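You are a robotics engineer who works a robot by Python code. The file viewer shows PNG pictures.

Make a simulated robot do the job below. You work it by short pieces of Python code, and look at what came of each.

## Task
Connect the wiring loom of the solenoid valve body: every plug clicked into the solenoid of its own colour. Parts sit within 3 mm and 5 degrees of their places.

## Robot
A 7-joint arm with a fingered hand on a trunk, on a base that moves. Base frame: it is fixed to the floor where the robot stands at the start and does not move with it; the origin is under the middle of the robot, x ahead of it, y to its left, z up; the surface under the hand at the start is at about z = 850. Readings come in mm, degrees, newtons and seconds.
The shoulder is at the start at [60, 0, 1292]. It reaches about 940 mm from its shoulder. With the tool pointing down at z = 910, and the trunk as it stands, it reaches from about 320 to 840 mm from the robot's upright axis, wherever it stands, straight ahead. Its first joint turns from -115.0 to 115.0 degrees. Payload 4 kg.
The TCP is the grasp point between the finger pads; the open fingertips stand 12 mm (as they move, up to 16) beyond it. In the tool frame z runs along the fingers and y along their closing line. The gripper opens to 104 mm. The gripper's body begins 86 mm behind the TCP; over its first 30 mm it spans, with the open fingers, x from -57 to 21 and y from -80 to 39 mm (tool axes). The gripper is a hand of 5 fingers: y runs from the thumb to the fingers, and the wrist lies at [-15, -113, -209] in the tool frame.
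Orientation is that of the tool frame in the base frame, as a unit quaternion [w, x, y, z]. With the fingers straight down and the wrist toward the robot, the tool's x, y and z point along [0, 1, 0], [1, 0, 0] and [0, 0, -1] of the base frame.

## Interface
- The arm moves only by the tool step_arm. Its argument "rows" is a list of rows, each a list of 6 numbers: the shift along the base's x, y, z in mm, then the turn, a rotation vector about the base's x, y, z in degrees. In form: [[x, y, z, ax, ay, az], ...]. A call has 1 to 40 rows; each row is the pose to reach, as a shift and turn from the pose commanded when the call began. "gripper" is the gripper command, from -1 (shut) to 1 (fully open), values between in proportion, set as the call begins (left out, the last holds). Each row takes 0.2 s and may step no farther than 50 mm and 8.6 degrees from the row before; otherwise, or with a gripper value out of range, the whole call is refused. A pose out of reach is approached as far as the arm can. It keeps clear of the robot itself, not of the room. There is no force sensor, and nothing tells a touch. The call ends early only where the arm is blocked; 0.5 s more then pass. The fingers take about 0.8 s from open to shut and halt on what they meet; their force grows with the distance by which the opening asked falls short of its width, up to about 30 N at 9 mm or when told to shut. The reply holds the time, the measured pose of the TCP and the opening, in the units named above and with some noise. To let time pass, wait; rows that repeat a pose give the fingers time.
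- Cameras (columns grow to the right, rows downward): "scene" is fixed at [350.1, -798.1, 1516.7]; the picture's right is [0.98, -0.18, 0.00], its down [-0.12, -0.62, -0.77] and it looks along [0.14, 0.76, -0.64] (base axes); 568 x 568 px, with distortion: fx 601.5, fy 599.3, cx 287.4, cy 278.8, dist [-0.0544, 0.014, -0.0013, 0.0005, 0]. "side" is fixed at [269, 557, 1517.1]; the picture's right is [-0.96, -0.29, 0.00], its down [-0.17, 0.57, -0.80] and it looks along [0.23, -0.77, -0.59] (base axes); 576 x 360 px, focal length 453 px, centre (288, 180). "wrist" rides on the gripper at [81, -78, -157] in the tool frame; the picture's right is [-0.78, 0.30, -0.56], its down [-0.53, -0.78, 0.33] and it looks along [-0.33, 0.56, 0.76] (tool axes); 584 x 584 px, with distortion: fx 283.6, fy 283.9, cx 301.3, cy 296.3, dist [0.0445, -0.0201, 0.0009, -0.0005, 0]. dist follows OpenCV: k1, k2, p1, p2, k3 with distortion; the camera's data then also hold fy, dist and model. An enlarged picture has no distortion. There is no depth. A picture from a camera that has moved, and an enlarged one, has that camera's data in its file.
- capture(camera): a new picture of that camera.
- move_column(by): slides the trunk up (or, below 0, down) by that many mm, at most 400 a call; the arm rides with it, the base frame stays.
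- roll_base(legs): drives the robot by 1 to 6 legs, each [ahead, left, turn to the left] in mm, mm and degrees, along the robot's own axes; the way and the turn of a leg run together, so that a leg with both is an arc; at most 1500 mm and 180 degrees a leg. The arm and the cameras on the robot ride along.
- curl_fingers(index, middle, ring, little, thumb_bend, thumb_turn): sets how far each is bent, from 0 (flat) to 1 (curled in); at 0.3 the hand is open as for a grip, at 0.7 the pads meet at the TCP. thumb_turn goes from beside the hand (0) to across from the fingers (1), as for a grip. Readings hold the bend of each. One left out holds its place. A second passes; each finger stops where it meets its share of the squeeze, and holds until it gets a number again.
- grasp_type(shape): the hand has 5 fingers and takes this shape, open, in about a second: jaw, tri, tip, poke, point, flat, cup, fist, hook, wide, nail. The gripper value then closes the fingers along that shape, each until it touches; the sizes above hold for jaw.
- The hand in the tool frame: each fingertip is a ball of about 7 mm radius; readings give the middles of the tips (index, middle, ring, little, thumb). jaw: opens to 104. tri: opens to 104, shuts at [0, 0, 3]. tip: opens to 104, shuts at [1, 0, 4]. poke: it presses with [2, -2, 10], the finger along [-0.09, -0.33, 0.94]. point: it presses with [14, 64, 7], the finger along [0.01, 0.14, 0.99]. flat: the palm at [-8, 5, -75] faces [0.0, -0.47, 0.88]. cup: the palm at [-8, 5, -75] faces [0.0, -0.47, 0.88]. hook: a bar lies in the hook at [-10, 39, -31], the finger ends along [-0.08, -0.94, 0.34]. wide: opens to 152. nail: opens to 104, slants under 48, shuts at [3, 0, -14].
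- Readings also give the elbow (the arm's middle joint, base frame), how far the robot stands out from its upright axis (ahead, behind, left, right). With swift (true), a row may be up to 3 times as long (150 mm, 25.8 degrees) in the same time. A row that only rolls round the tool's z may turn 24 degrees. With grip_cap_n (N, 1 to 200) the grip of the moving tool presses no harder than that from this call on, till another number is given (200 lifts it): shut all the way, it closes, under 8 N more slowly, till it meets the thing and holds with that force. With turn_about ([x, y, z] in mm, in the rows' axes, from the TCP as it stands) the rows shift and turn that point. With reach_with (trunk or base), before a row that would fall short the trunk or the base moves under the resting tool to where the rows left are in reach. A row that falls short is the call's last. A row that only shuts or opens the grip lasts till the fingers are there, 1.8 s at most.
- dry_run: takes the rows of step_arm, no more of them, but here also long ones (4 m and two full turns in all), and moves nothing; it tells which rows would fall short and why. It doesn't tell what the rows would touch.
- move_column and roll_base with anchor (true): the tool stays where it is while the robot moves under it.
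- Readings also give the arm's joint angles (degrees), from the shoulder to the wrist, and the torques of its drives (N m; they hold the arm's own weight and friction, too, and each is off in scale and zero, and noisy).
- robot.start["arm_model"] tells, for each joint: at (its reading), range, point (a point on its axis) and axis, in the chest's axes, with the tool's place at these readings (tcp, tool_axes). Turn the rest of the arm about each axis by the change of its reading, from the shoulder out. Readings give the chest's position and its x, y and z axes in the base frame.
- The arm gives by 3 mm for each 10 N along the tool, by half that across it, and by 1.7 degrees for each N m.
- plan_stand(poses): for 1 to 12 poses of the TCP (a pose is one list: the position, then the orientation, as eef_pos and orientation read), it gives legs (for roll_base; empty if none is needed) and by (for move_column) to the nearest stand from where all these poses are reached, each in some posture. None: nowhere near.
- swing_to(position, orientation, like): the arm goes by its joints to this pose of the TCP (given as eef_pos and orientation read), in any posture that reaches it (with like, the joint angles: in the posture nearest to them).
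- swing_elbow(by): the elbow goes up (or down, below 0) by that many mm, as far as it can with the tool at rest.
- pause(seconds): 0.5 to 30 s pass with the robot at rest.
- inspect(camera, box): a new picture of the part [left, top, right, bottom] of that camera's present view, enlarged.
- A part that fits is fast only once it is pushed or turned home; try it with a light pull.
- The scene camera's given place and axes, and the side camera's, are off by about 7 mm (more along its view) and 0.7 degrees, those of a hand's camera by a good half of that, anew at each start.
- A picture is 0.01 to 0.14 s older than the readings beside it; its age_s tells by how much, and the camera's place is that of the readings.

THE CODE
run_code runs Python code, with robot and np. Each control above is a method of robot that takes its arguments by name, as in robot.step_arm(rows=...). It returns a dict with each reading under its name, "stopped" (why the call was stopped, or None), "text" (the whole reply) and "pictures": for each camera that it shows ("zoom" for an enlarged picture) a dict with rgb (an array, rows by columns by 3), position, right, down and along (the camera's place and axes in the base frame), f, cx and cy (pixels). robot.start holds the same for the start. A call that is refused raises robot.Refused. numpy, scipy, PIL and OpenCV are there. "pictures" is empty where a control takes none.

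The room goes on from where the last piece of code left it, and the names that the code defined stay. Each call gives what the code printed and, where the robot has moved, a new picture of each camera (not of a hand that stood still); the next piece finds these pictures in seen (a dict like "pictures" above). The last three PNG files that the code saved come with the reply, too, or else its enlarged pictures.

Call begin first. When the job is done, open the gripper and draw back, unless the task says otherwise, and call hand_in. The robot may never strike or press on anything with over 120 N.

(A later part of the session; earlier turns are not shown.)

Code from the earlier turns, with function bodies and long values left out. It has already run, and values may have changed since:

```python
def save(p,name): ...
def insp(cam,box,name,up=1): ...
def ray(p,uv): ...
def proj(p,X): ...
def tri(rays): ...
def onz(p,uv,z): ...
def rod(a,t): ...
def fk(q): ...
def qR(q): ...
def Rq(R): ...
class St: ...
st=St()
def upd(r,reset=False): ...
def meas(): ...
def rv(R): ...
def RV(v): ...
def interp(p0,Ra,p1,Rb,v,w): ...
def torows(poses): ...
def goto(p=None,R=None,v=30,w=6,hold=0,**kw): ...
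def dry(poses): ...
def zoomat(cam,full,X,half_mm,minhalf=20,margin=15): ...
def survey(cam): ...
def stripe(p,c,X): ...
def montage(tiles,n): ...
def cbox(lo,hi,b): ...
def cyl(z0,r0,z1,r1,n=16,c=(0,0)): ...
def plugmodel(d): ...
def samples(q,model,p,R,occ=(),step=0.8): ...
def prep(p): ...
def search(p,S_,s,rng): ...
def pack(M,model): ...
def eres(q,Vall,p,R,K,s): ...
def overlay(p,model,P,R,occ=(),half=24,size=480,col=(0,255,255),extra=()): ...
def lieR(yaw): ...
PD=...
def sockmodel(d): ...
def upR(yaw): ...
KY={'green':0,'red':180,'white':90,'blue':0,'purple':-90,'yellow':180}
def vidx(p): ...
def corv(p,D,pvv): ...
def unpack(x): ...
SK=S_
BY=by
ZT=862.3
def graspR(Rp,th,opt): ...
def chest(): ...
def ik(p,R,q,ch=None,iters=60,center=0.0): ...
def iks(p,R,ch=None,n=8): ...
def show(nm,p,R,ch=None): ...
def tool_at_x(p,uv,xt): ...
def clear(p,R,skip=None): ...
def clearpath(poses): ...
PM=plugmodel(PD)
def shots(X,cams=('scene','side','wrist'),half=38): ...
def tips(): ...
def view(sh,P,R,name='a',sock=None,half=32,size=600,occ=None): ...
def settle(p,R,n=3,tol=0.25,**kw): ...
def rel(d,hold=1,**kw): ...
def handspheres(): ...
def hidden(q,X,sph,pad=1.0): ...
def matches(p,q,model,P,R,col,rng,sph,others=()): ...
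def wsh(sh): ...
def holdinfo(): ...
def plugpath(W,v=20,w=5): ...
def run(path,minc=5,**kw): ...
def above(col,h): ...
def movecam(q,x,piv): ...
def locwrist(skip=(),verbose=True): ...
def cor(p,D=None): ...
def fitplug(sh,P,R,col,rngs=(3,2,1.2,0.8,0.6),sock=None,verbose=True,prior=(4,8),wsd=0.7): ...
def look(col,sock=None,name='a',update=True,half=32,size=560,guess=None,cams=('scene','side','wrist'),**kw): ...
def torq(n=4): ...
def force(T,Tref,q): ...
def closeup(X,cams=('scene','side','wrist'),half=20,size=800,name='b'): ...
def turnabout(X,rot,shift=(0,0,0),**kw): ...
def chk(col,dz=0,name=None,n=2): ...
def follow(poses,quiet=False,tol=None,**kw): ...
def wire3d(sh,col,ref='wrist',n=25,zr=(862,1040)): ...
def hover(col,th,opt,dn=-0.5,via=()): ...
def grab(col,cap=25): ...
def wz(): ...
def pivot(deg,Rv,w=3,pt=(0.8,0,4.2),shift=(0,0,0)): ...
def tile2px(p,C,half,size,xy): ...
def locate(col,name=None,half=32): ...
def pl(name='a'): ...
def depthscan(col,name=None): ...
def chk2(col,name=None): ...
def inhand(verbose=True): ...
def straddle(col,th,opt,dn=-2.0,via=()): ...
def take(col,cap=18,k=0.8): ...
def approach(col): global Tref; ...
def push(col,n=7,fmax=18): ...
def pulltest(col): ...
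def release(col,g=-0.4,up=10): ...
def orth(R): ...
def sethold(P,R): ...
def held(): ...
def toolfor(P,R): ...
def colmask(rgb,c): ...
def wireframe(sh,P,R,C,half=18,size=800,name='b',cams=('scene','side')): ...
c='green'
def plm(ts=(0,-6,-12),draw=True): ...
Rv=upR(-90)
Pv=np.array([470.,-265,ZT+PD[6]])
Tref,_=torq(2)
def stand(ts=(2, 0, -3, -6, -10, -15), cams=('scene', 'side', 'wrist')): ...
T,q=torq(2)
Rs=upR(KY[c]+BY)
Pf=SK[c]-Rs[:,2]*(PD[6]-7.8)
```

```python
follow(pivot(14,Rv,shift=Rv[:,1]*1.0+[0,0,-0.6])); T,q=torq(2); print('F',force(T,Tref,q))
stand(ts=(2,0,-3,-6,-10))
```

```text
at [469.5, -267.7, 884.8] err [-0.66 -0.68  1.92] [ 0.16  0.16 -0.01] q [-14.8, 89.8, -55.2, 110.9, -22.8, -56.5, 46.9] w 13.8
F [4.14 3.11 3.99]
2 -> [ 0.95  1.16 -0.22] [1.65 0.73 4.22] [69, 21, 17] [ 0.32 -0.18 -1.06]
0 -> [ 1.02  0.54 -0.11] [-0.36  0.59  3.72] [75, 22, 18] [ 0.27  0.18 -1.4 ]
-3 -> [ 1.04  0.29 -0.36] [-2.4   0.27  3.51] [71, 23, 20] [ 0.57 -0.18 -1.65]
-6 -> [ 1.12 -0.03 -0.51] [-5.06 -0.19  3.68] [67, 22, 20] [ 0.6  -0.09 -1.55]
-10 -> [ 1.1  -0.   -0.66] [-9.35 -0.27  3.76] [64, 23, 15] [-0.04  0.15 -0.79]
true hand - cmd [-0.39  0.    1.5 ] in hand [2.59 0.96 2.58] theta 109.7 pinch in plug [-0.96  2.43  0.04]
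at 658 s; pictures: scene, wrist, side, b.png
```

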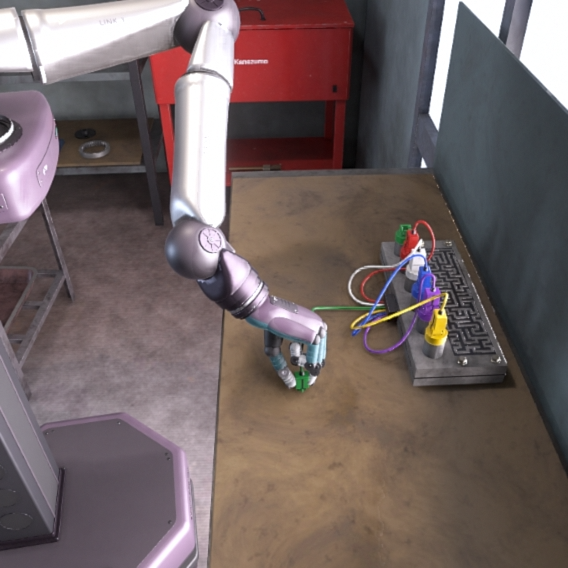

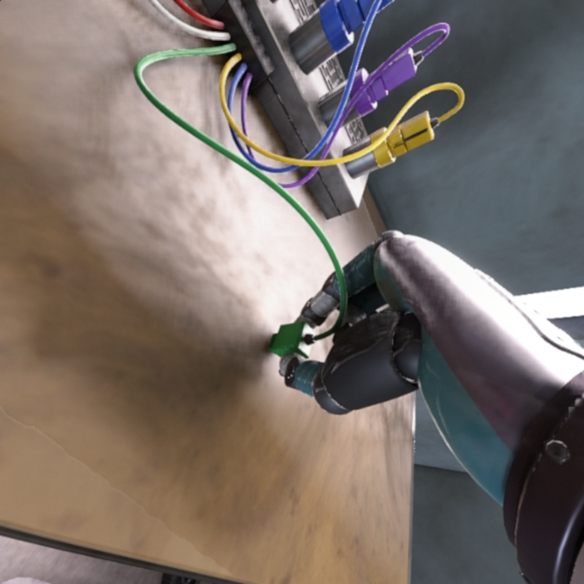

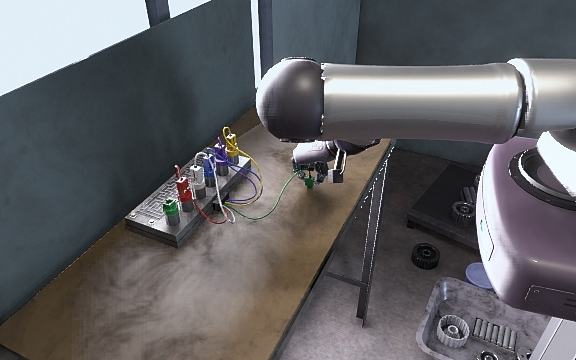

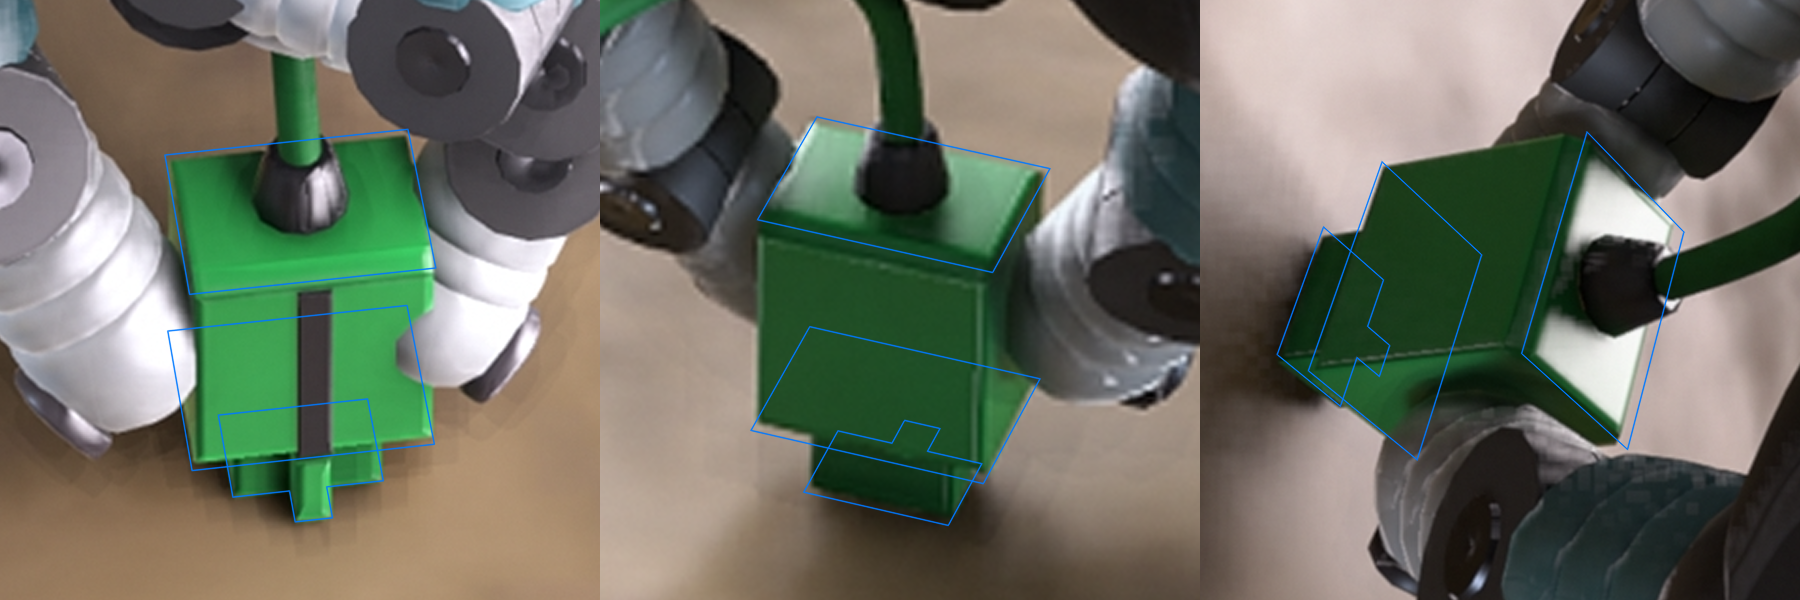

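```python
goto(st.p+[0,0,1.5],v=1.5,hold=1); goto(gripper=-1,grip_cap_n=9,hold=3)
sethold(st.P,st.Rp); goto(st.p+[0,0,5],v=3,hold=1); upd(robot.pause(seconds=0.6))
look(c,rngs=(4,3,2,1.2,0.8,0.6),prior=(4,15),name=None); inhand()
goto(gripper=-1,grip_cap_n=14,hold=4); upd(robot.pause(seconds=0.6))
look(c,rngs=(4,3,2,1.2,0.8,0.6),prior=(4,15)); inhand(); print('rot',rv(Rv.T@st.Rp))
```

```text
at [469.6, -268.7, 886.3] err [-0.56 -1.68  1.92] [ 0.09  0.24 -0.02] q [-14.7, 89.7, -55.3, 110.9, -23.0, -56.4, 46.9] w 14.0
at [469.4, -268.8, 886.3] err [-0.76 -1.78  1.92] [ 0.09  0.24 -0.02] q [-14.6, 89.7, -55.3, 110.9, -22.9, -56.5, 46.9] w 11.8
at [469.1, -269.6, 890.0] err [-1.06 -2.58  0.62] [ 0.09  0.24 -0.02] q [-14.6, 89.1, -55.6, 111.3, -23.5, -56.6, 46.9] w 11.8
fit d [-1.85 -2.25 -0.62 -7.42 -1.06  0.86] wshift [-0.8   0.31 -1.01] sd [0.04 0.07 0.05 0.3  0.16 0.33] scene:73/95 side:31/36 wrist:10/11
held at [ 0.52 -1.17  3.87] theta 102.5 tool y in plug [ 1.    0.02 -0.02] tips in plug [array([11.09, -0.78,  0.12]), array([-13.55,  -0.17,  -0.62])]
true hand - cmd [-1.37 -1.47  0.44] in hand [2.16 0.08 3.82] theta 102.4 pinch in plug [-0.14  1.72 -0.81]
at [469.1, -269.7, 890.1] err [-1.06 -2.68  0.72] [ 0.09  0.24 -0.02] q [-14.6, 89.1, -55.6, 111.4, -23.5, -56.6, 46.9] w 9.9
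fit d [  1.31   2.59  -0.61   2.44  -4.56 -15.95] wshift [0. 0. 0.] sd [0.04 0.07 0.05 0.35 0.18 0.34] scene:69/73 side:26/33
held at [ 3.26 -0.08  3.59] theta 104.1 tool y in plug [ 0.96 -0.26  0.02] tips in plug [array([10.11, -0.1 , -0.12]), array([-13.93,   2.23,  -0.02])]
true hand - cmd [-0.57 -1.78  1.35] in hand [5.43 0.3  4.26] theta 104.1 pinch in plug [ 1.01  4.66 -2.1 ]
rot [-5.4   5.3  19.09]
at 664 s; pictures: scene, wrist, side, a.png
```

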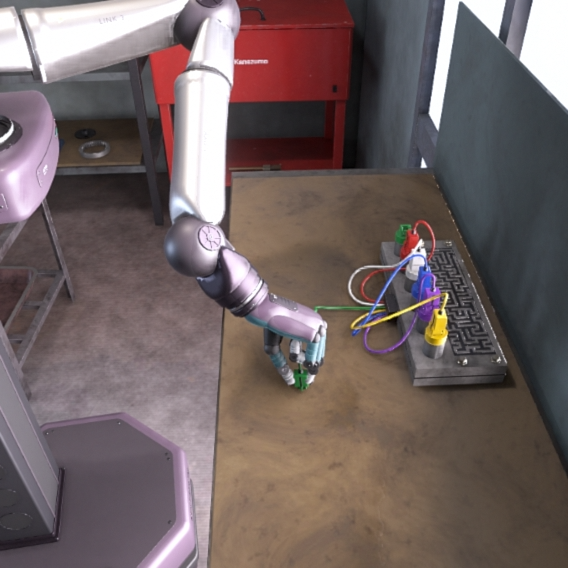

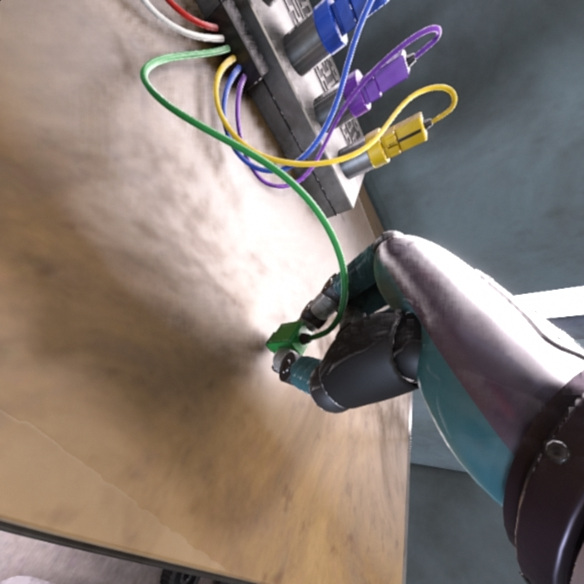

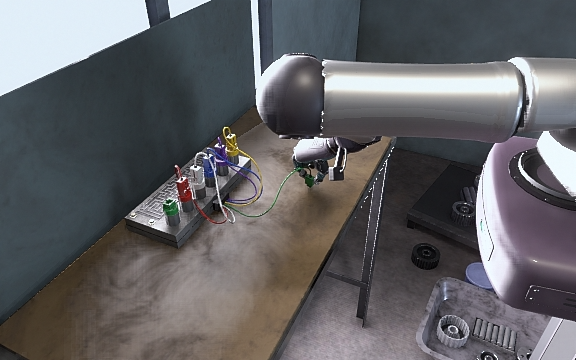

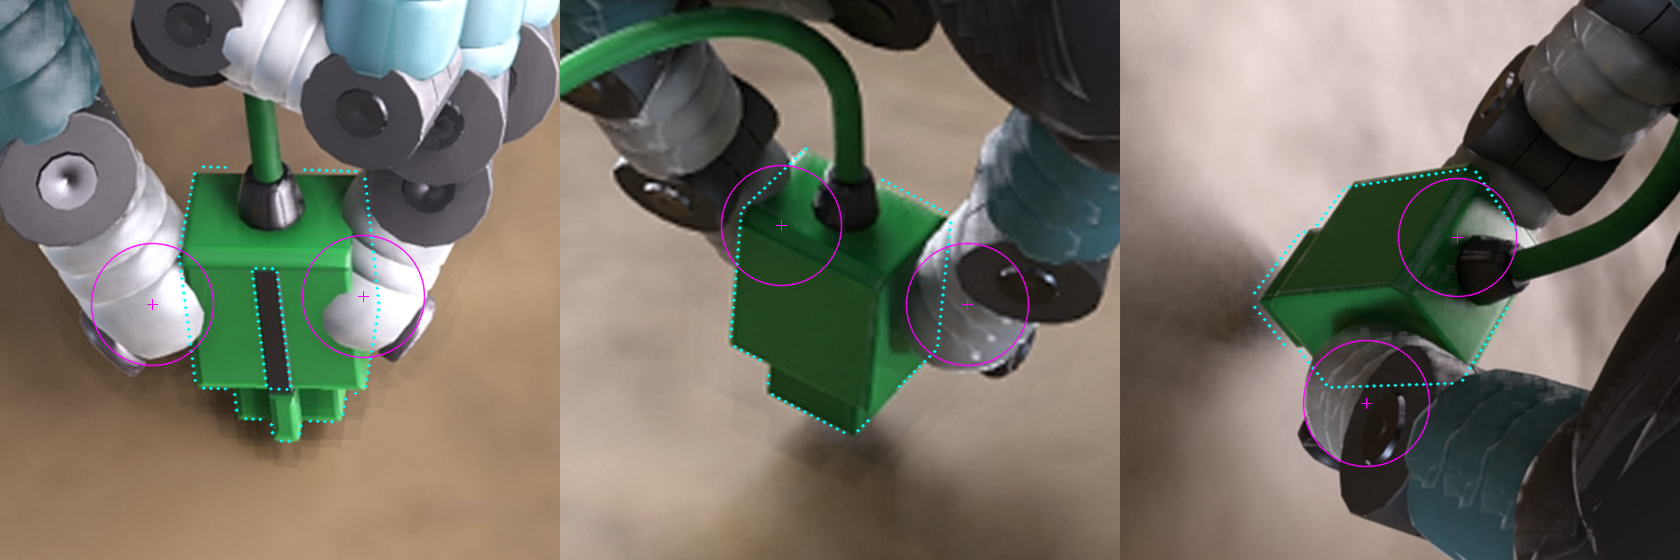

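```python
upd(robot.pause(seconds=3)); print(st.r['grip_width'])
look(c,rngs=(2,1.2,0.8,0.6),prior=(4,15),name=None); inhand(); print('rot',rv(Rv.T@st.Rp))
TT=[]
for i in range(6):
    upd(robot.pause(seconds=0.5)); TT.append([st.r['fingertips'][0],st.r['fingertips'][4],st.r['eef_pos']])
TT=np.mean(TT,0); print('tips in plug',(TT[:2]-st.P)@st.Rp,'eef-cmd',TT[2]-st.p)
wireframe(wsh(st.sh),st.P,st.Rp,st.P,half=26,size=640,name='b',cams=('scene','side','wrist'))
```

```text
9.5
fit d [-1.99  2.06 -1.9   1.9   3.56 20.65] wshift [ 0.1   0.47 -0.39] sd [0.04 0.08 0.08 0.35 0.2  0.34] scene:61/77 side:16/19 wrist:6/13
held at [ 5.68 -2.3   4.59] theta 107.2 tool y in plug [ 1.    0.1  -0.02] tips in plug [array([11.95,  1.05, -0.77]), array([-12.28,  -0.13,  -2.11])]
true hand - cmd [-0.47 -1.33  0.98] in hand [ 7.3  -1.97  5.07] theta 107.2 pinch in plug [ 1.31  6.35 -3.68]
rot [-3.07  2.35 -1.61]
tips in plug [[-492.78 -332.3   843.35]
 [-492.46 -308.15  845.71]] eef-cmd [-1.06 -2.67  0.72]
at 671 s; pictures: scene, wrist, side, b.png
```

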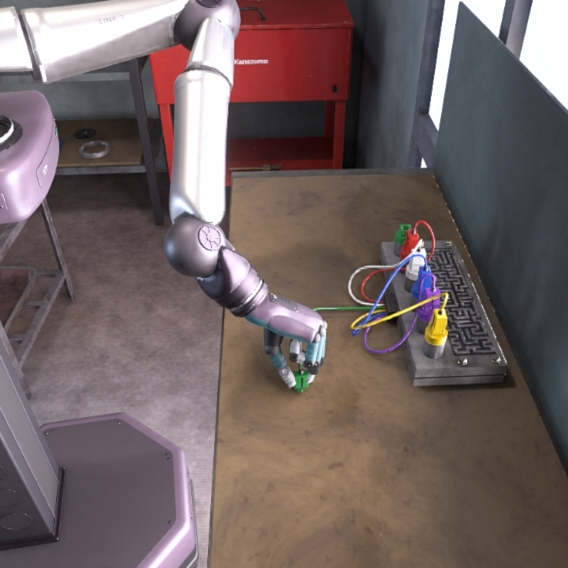

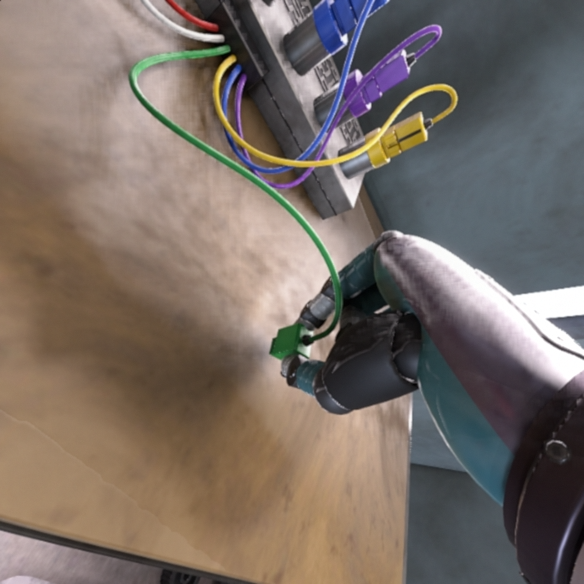

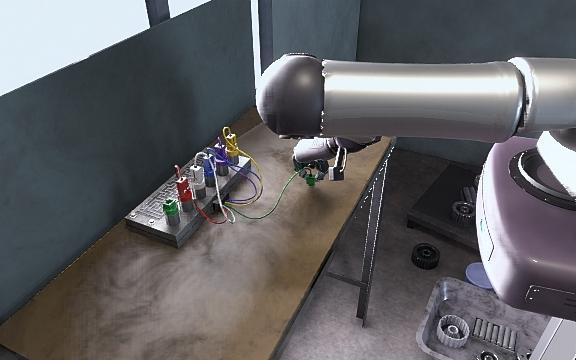

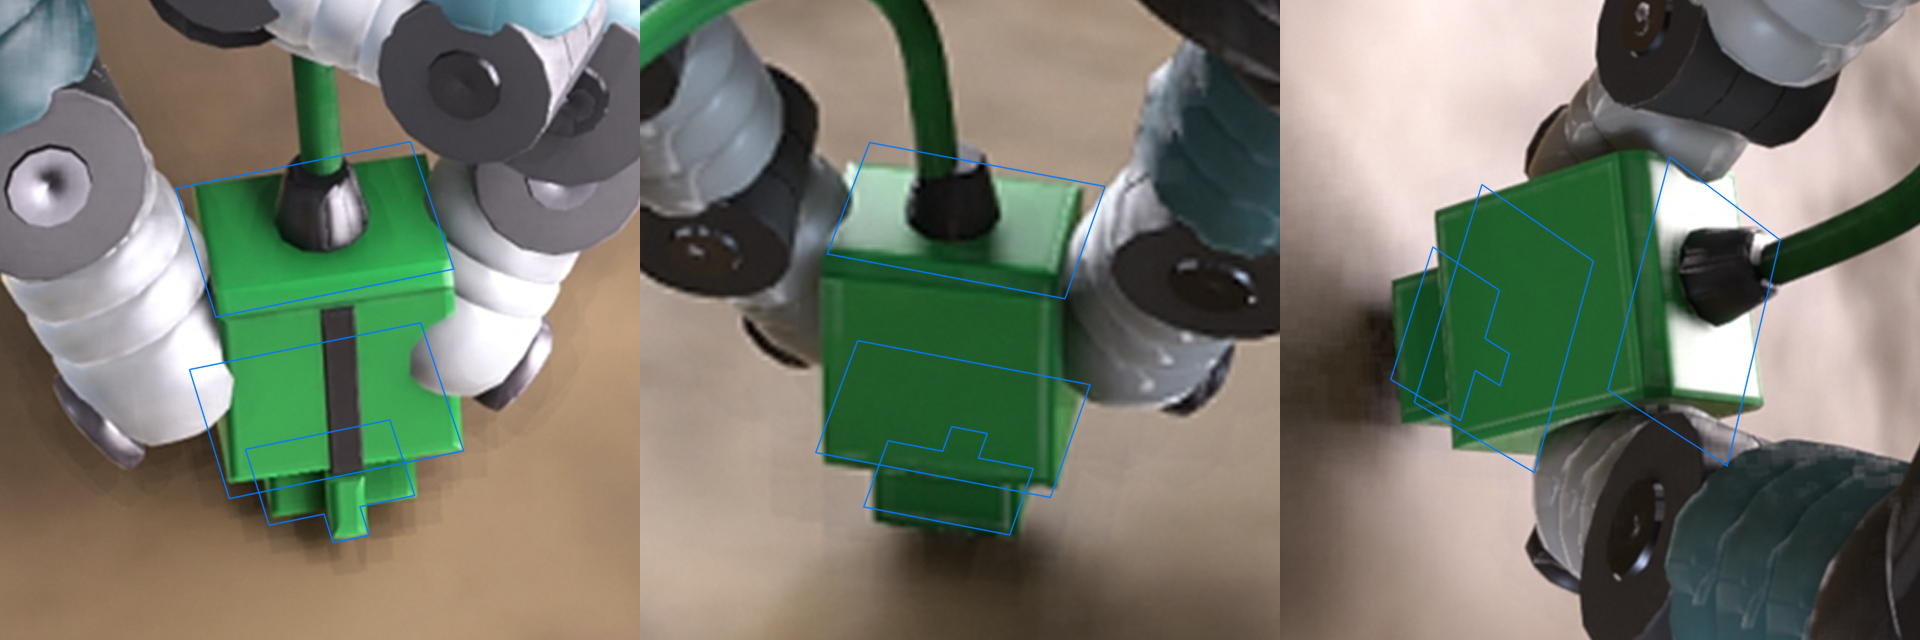

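```python
def tipavg(n=4):
    TT=[]
    for i in range(n):
        upd(robot.pause(seconds=0.5)); r=st.r; Rm=qR(r['orientation']); TT.append([r['fingertips'][0],r['fingertips'][4],r['eef_pos']])
    TT=np.mean(TT,0); W=TT[:2]@st.R.T+TT[2]; print('tips tool',TT[0],TT[1],'w',st.r['grip_width']); return W
for i in range(2):
    W=tipavg(3)
    look(c,rngs=(4,3,2,1.2,0.8,0.6),prior=(4,15),name='a'); print('rot',rv(Rv.T@st.Rp),'off',Rv.T@(st.P-Pv),'TIPS',(W-st.P)@st.Rp)
```

```text
tips tool [1.1 9.9 4.1] [  1.03 -15.13   3.73] w 9.9
fit d [ 0.1  -5.    2.69 -4.43  1.92 -0.26] wshift [-0.69  0.21 -1.08] sd [0.04 0.06 0.05 0.25 0.16 0.32] scene:70/89 side:28/34 wrist:26/26
held at [ 0.09 -1.71  3.8 ] theta 102.9 tool y in plug [ 0.99  0.1  -0.04] tips in plug [array([11.66,  0.23,  0.01]), array([-13.12,  -0.42,  -0.04])]
rot [-7.48  0.36 -1.49] off [-1.41  3.14 -4.67] TIPS [[ 10.53   2.95  -0.36]
 [-14.37   0.47   0.36]]
tips tool [1.1 9.9 4.1] [ -0.37 -14.87   3.13] w 9.7
fit d [ 0.26  0.5  -0.17  0.06 -0.43 -1.98] wshift [-0.68  0.29 -1.12] sd [0.04 0.05 0.05 0.25 0.16 0.33] scene:69/88 side:30/42 wrist:27/27
held at [ 0.64 -1.5   3.8 ] theta 102.8 tool y in plug [ 1.    0.06 -0.04] tips in plug [array([11.41,  0.34, -0.06]), array([-13.44,  -0.3 ,  -0.4 ])]
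rot [-7.43  0.67  0.51] off [-1.15  2.63 -4.5 ] TIPS [[ 10.38   3.11  -0.44]
 [-14.45   2.75  -0.7 ]]
at 675 s; pictures: scene, wrist, side, a.png
```

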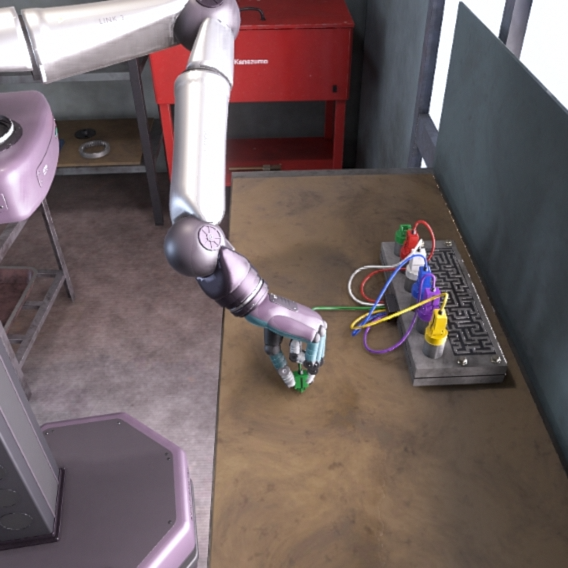

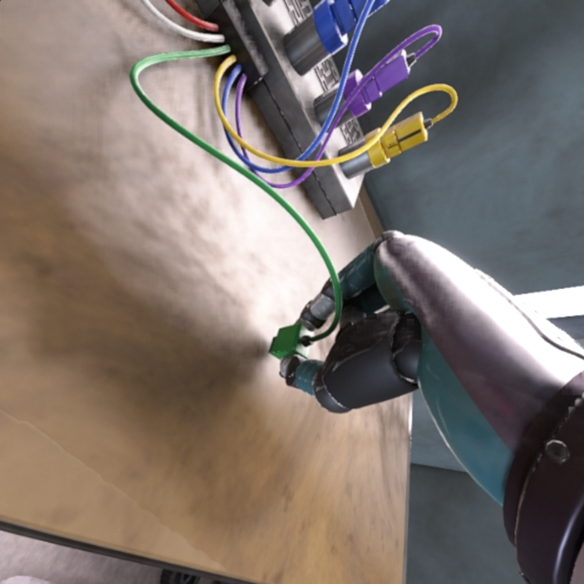

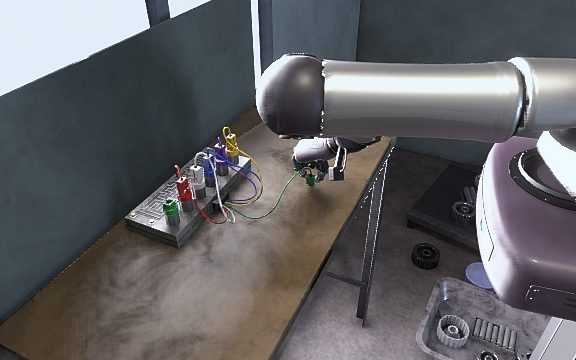

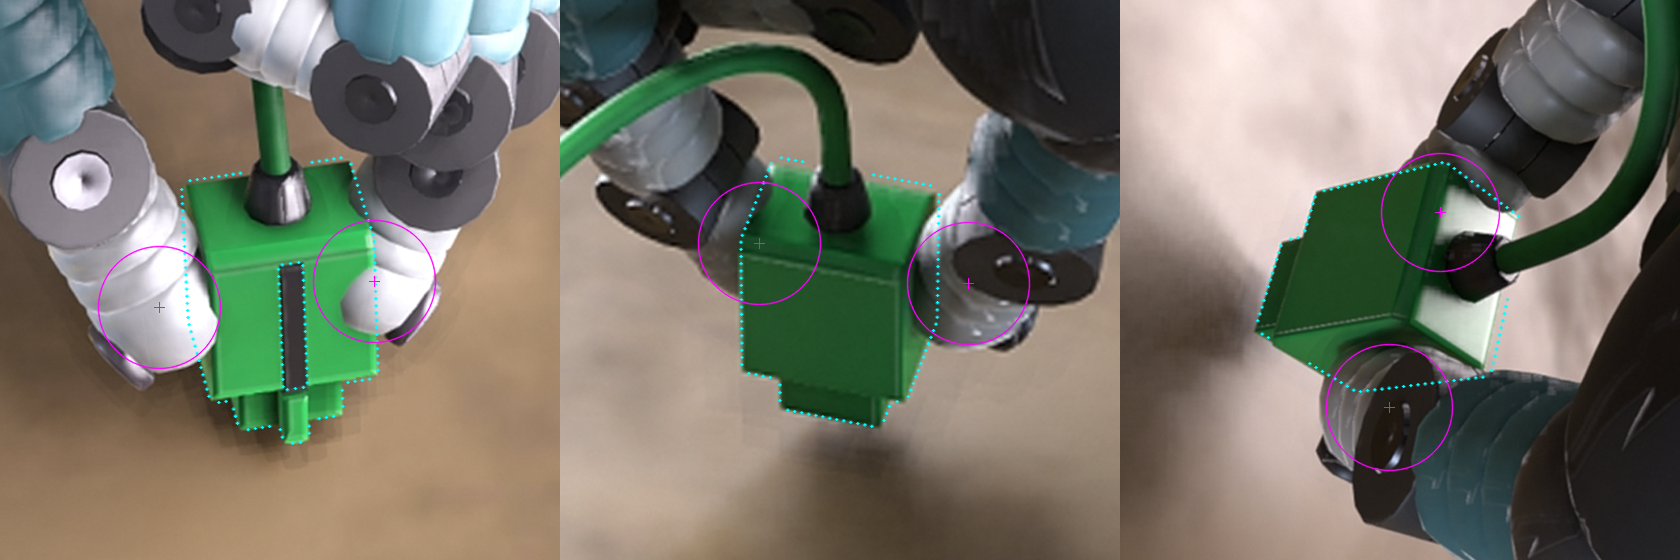

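```python
for i in range(12):
    upd(robot.pause(seconds=0.5)); r=st.r; print(r['fingertips'][0],r['fingertips'][4],r['grip_width'],{k:v for k,v in r.items() if 'bend' in k or 'curl' in k})
print(r['text'])
```

```text
[1.1, 9.9, 4.1] [-0.1, -14.9, 3.0] 9.7 {'bend': [0.68, 1.0, 1.0, 1.0, 0.64, 1.0]}
[1.1, 9.9, 4.1] [-0.1, -14.9, 3.0] 9.8 {'bend': [0.68, 1.0, 1.0, 1.0, 0.64, 1.0]}
[1.1, 9.9, 4.1] [-0.1, -14.9, 3.0] 9.8 {'bend': [0.68, 1.0, 1.0, 1.0, 0.64, 1.0]}
[1.1, 9.9, 4.1] [-0.1, -14.9, 3.0] 9.8 {'bend': [0.68, 1.0, 1.0, 1.0, 0.64, 1.0]}
[1.1, 9.9, 4.1] [-0.1, -14.9, 3.0] 9.8 {'bend': [0.68, 1.0, 1.0, 1.0, 0.64, 1.0]}
[1.1, 9.9, 4.1] [-0.1, -14.9, 3.0] 9.8 {'bend': [0.68, 1.0, 1.0, 1.0, 0.64, 1.0]}
[1.1, 9.9, 4.1] [-0.1, -14.9, 3.0] 9.8 {'bend': [0.68, 1.0, 1.0, 1.0, 0.64, 1.0]}
[1.1, 9.9, 4.1] [-0.1, -14.9, 3.0] 9.8 {'bend': [0.68, 1.0, 1.0, 1.0, 0.64, 1.0]}
[1.1, 9.9, 4.1] [-0.1, -14.9, 3.0] 9.8 {'bend': [0.68, 1.0, 1.0, 1.0, 0.64, 1.0]}
[1.1, 9.9, 4.1] [-0.1, -14.9, 3.0] 9.8 {'bend': [0.68, 1.0, 1.0, 1.0, 0.64, 1.0]}
[1.1, 9.9, 4.1] [-0.1, -14.9, 3.0] 9.8 {'bend': [0.68, 1.0, 1.0, 1.0, 0.64, 1.0]}
[1.1, 9.9, 4.1] [-0.1, -14.9, 3.0] 9.8 {'bend': [0.68, 1.0, 1.0, 1.0, 0.64, 1.0]}
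t: 681.4
eef_pos: [469.1, -269.7, 890.1]
orientation: [0.139, 0.722, 0.669, -0.108]
grip_width: 9.8
shape: tip
bend: [0.68, 1.0, 1.0, 1.0, 0.64, 1.0]
fingertips: [[1.1, 9.9, 4.1], [-8.2, -2.1, -59.5], [-24.8, -4.6, -65.0], [-37.1, -6.1, -70.5], [-0.1, -14.9, 3.0]]
joint angles: [-14.6, 89.1, -55.6, 111.3, -23.5, -56.7, 46.9]
joint torques: [0.0, -16.2, -7.4, 1.78, 0.64, -0.36, 0.04]
elbow: [399.6, 87.2, 1271.3]
trunk travel left (down, up): [-847.0, 143.0]
robot x, y, heading: [-0.1, 2.5, -0.1]
stands out: [509.0, 276.0, 276.0, 307.0]
chest position: [2.1, -0.3, 1267.1]
chest axes: [[1.0, 0.0, -0.0017], [0.0, 1.0, -0.0004], [0.0017, 0.0004, 1.0]]
at 681 s; pictures: scene, wrist, side
```

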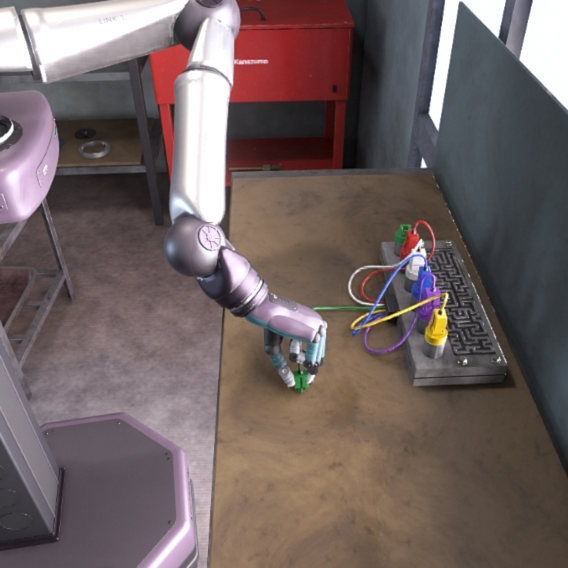

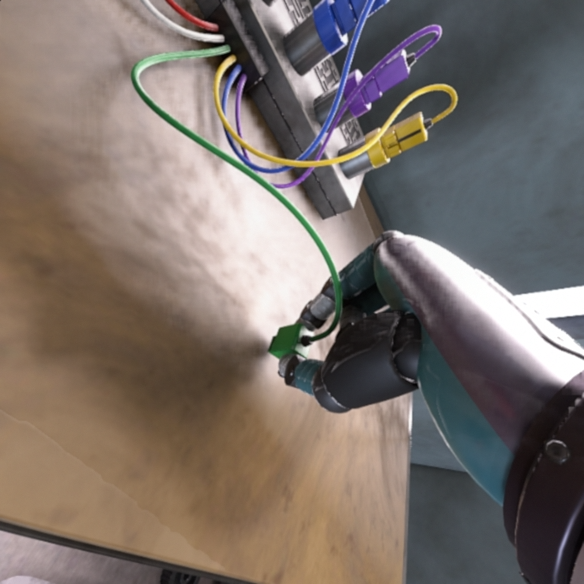

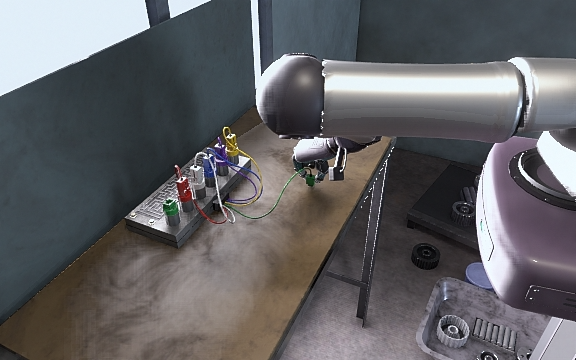

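```python
look(c,name=None); Pv=np.r_[st.P[:2],ZT+PD[6]]
follow(plugpath([(Pv+[0,0,2],Rv)],v=2,w=2)); Tref,_=torq(2)
p0=st.p.copy(); st.tol=16
for d in (4,6,8):
    goto(p0+[0,0,-d],v=1.5,hold=1,quiet=True); T,q=torq(2); F=force(T,Tref,q); r=st.r; print(d,'F',F,'lag',np.array(r['eef_pos'])-st.p,r['fingertips'][0],r['fingertips'][4],r['grip_width'])
    if F[2]>13: break
W=tipavg(1); look(c,update=False,guess=(Pv,Rv),rngs=(4,3,2,1.2,0.8,0.6),prior=(4,15),name='a'); print('rot',rv(Rv.T@st.Rp),'off',Rv.T@(st.P-Pv),'TIPS',(W-st.P)@st.Rp)
```

```text
fit d [ 0.11  0.35 -0.15  0.6  -0.9  -2.09] wshift [-0.75  0.24 -1.05] sd [0.04 0.06 0.05 0.27 0.16 0.32] scene:71/89 side:32/36 wrist:12/14
held at [ 1.03 -1.42  3.82] theta 103.4 tool y in plug [ 1.    0.02 -0.03] tips in plug [array([11.32,  0.28, -0.06]), array([-13.52,   0.58,  -0.65])]
at [468.9, -269.3, 887.2] err [-1.36 -1.86  0.19] [-0.06 -0.12  0.16] q [-9.4, 86.4, -57.0, 109.3, -34.4, -62.2, 51.1] w 9.8
4 F [0.16 0.53 2.83] lag [-1.76 -2.56  3.59] [1.1, 9.9, 4.1] [1.3, -15.0, 3.1] 9.8
6 F [-2.01  0.07  7.78] lag [-0.86 -2.56  4.39] [1.1, 9.9, 4.1] [0.0, -14.8, 3.5] 10.0
8 F [-1.7  -0.5  11.56] lag [-0.96 -0.76  4.89] [1.1, 9.9, 4.1] [0.0, -14.8, 3.5] 10.1
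tips tool [1.1 9.9 4.1] [  0.  -14.8   3.5] w 10.1
fit d [0.14 0.11 0.57 0.32 0.09 0.65] wshift [ 0.27 -0.31  0.17] sd [0.06 0.06 0.06 0.27 0.2  0.4 ] scene:54/54 side:15/18 wrist:19/19
rot [ 0.32 -0.09 -0.65] off [ 0.14 -0.11 -0.57] TIPS [[ 10.22   1.28   1.61]
 [-14.51   1.32   1.56]]
at 690 s; pictures: scene, wrist, side, a.png
```

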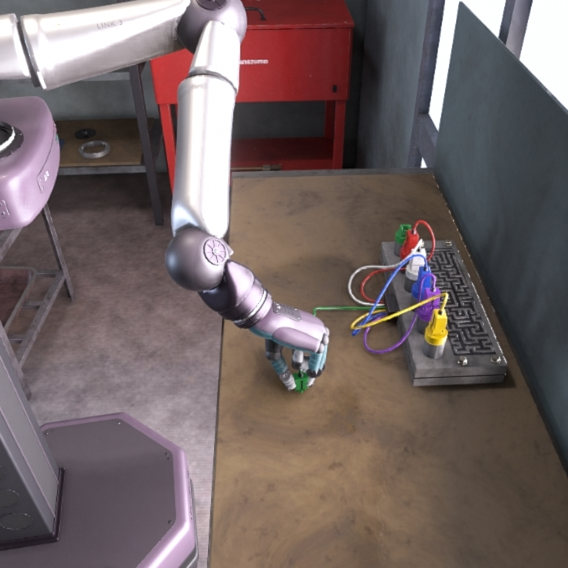

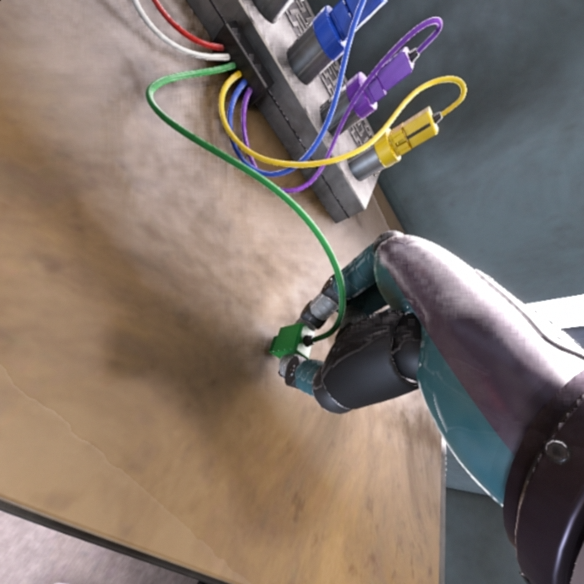

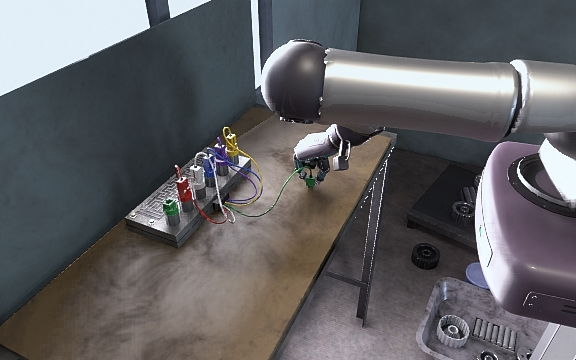

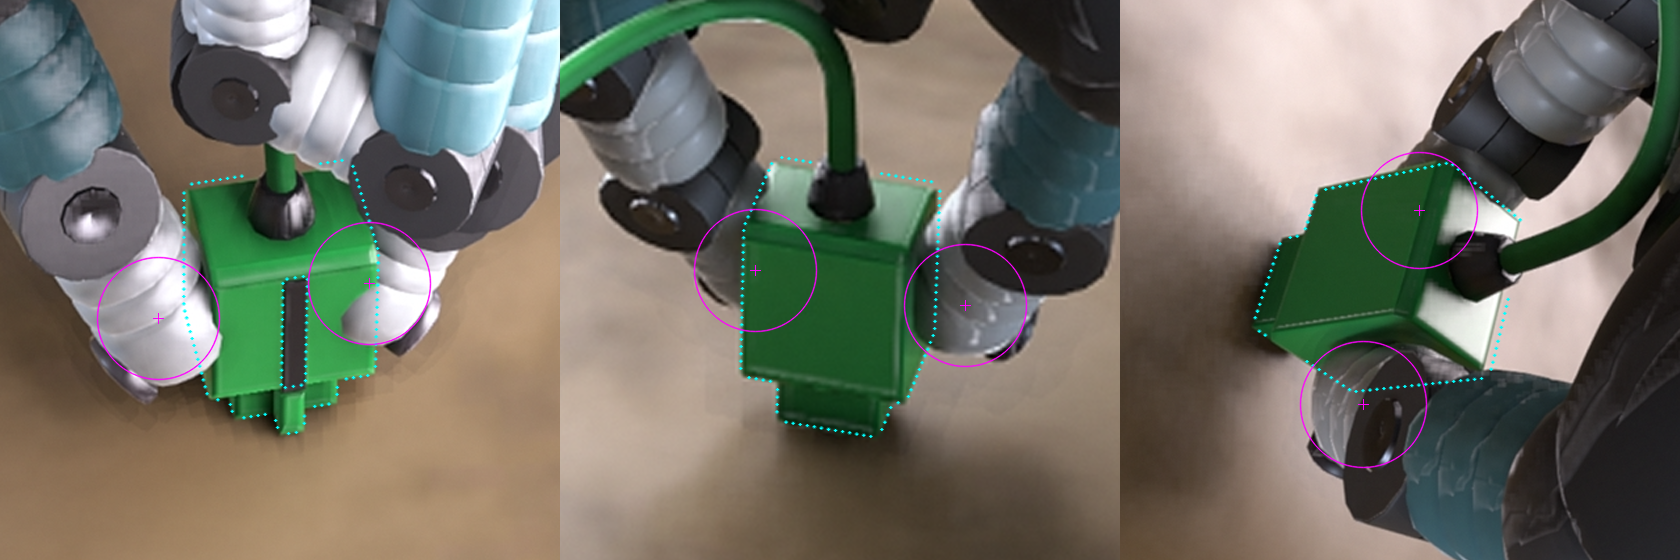

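```python
goto(p0+[0,0,20],v=4,hold=1); st.tol=6; upd(robot.pause(seconds=1.5))
look(c,rngs=(4,3,2,1.2,0.8,0.6),prior=(4,15),name=None)
Rs=upR(KY[c]+BY)
W_=[([470,-250,935],upR(-88)),([475,-130,965],upR(-70)),([530,-10,1000],upR(-45))]
path=plugpath(W_,v=15,w=4); run(path,minc=20)
```

```text
at [467.8, -270.3, 908.2] err [-2.46 -2.86  1.19] [-0.22 -0.14 -0.  ] q [-9.7, 83.4, -58.3, 110.9, -37.4, -62.2, 51.6] w 10.1
fit d [-0.14  0.16  0.96  0.17 -1.1  -3.07] wshift [-0.48  0.85 -1.12] sd [0.04 0.06 0.04 0.28 0.18 0.33] scene:66/73 side:33/34 wrist:23/25
held at [ 0.96 -1.54  2.84] theta 103.5 tool y in plug [ 1.   -0.03 -0.01] tips in plug [array([11.45, -0.17,  1.13]), array([-13.44,   1.1 ,  -0.17])]
{'table': (58.4, 'iDIP'), 'wall': (251.3, 'lMCP'), 'body': (106.2, 'mPIP'), 'sock': (131.9, 'mPIP')}
at [529.7, -10.2, 1004.0] err [-1.53 -1.11  0.99] [-0.02  0.17  0.03] q [-40.1, 69.3, -66.4, 115.3, -59.1, -72.5, 43.6] w 10.6
at 698 s; pictures: scene, wrist, side, 2405_zoom.png, 2407_zoom.png, 2409_zoom.png
```

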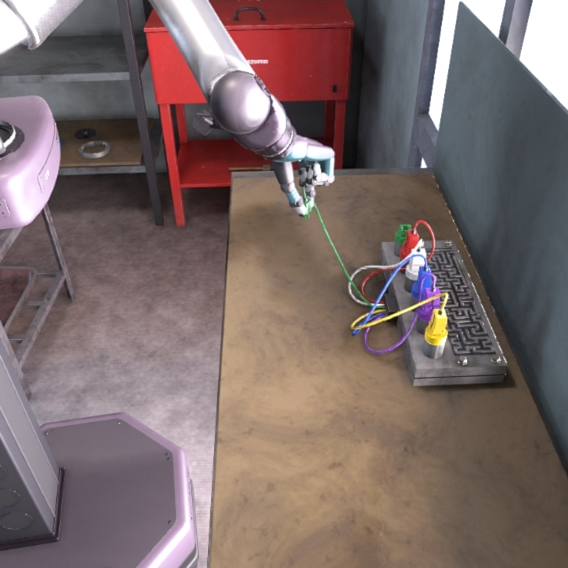

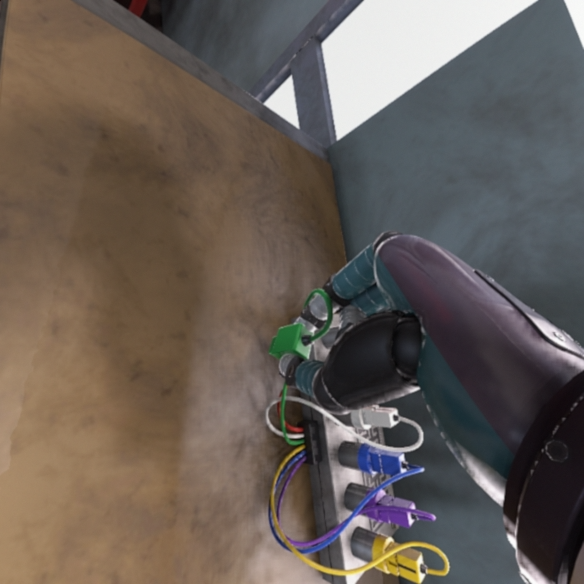

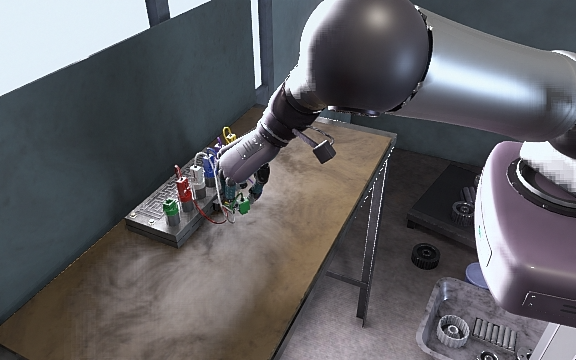

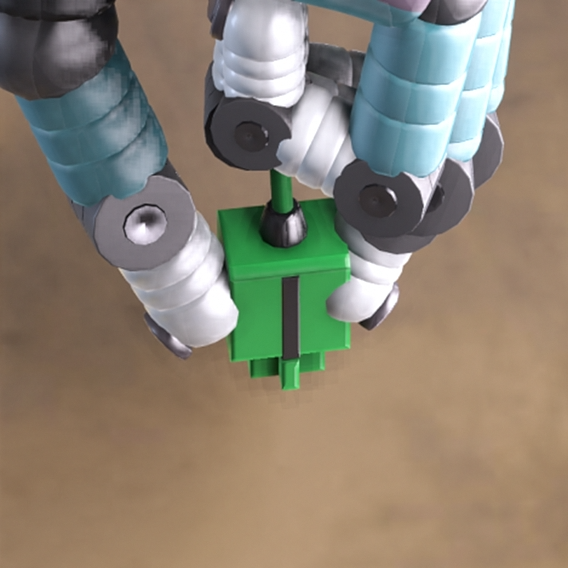

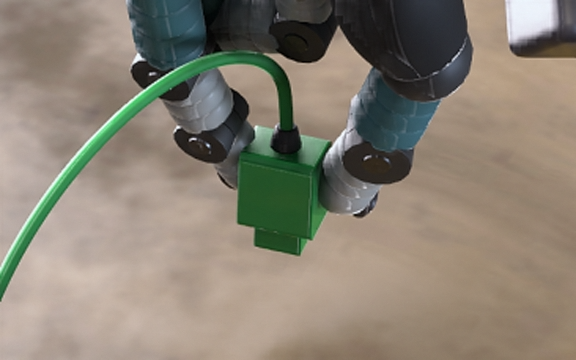

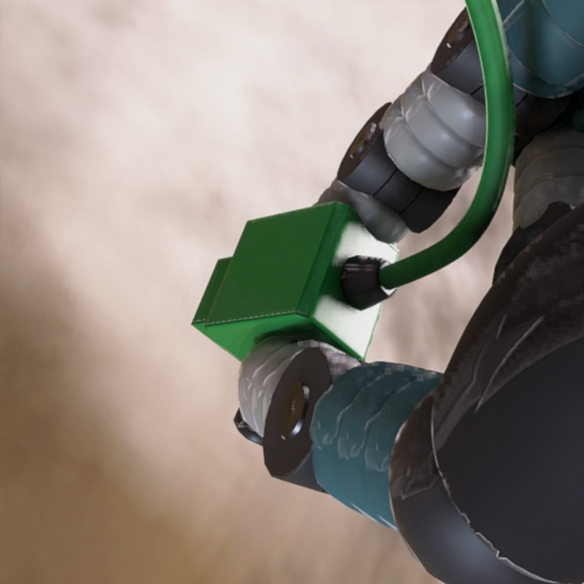

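```python
P,R=held(); closeup(P+[0,0,5],('scene','side','wrist'),70,640)
```

```text
at 701 s; pictures: b.png
```

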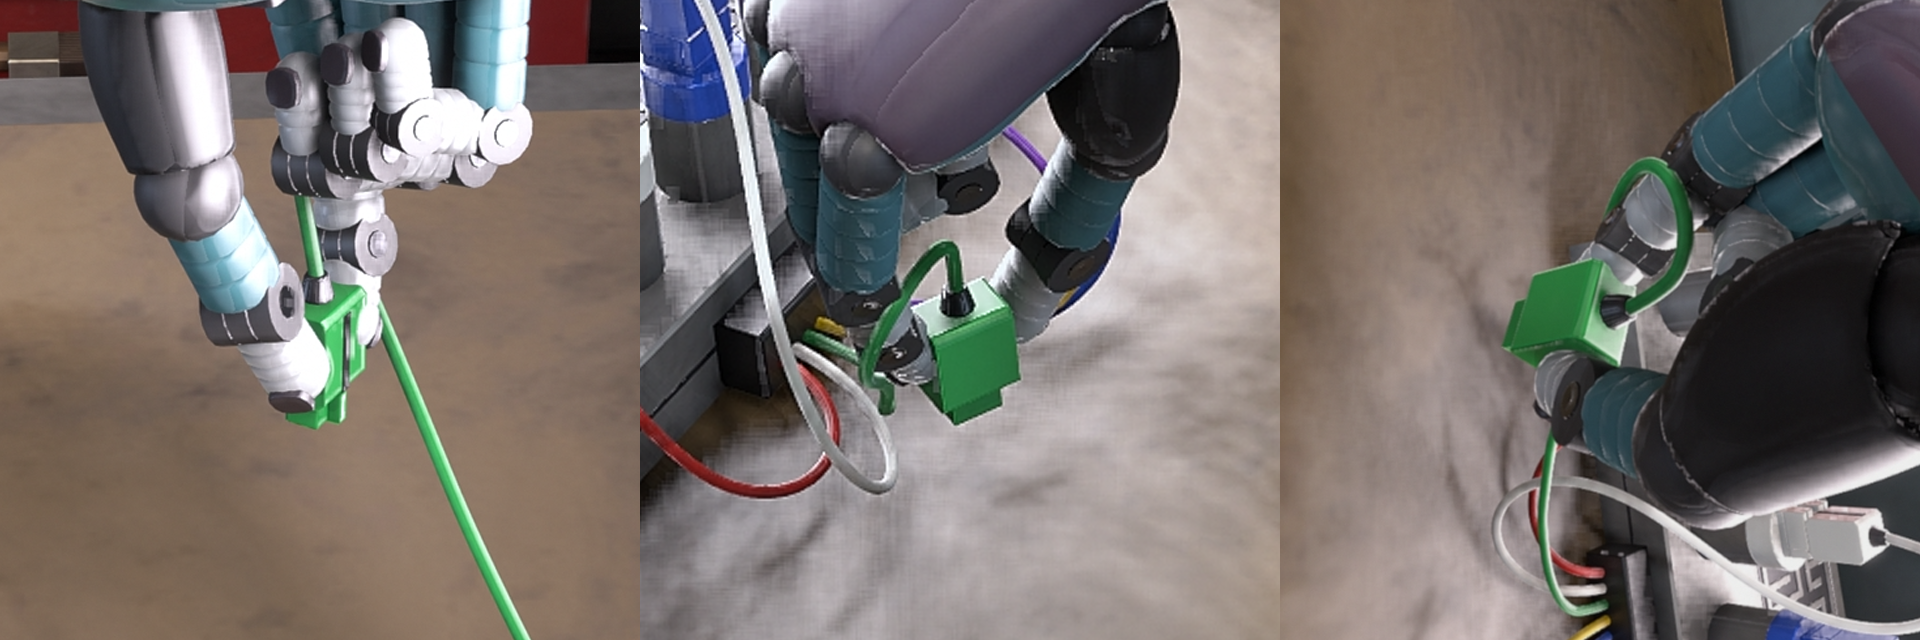

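```python
W_=[([510,-110,1000],upR(-58)),([550,-180,1020],upR(-45)),([610,-165,1030],upR(-25))]
path=plugpath(W_,v=12,w=4); run(path,minc=20)
P,R=held(); closeup(P+[-20,10,-30],('scene','side','wrist'),120,640)
```

```text
{'table': (143.7, 'iDIP'), 'wall': (152.1, 'lPIP'), 'body': (136.0, 'iDIP'), 'sock': (76.7, 'iDIP')}
at [609.5, -165.5, 1033.1] err [-1.34 -1.77  0.09] [ 0.16 -0.13 -0.16] q [-8.0, 75.3, -68.6, 80.1, -73.8, -92.0, 37.6] w 10.6
at 710 s; pictures: scene, wrist, side, b.png
```

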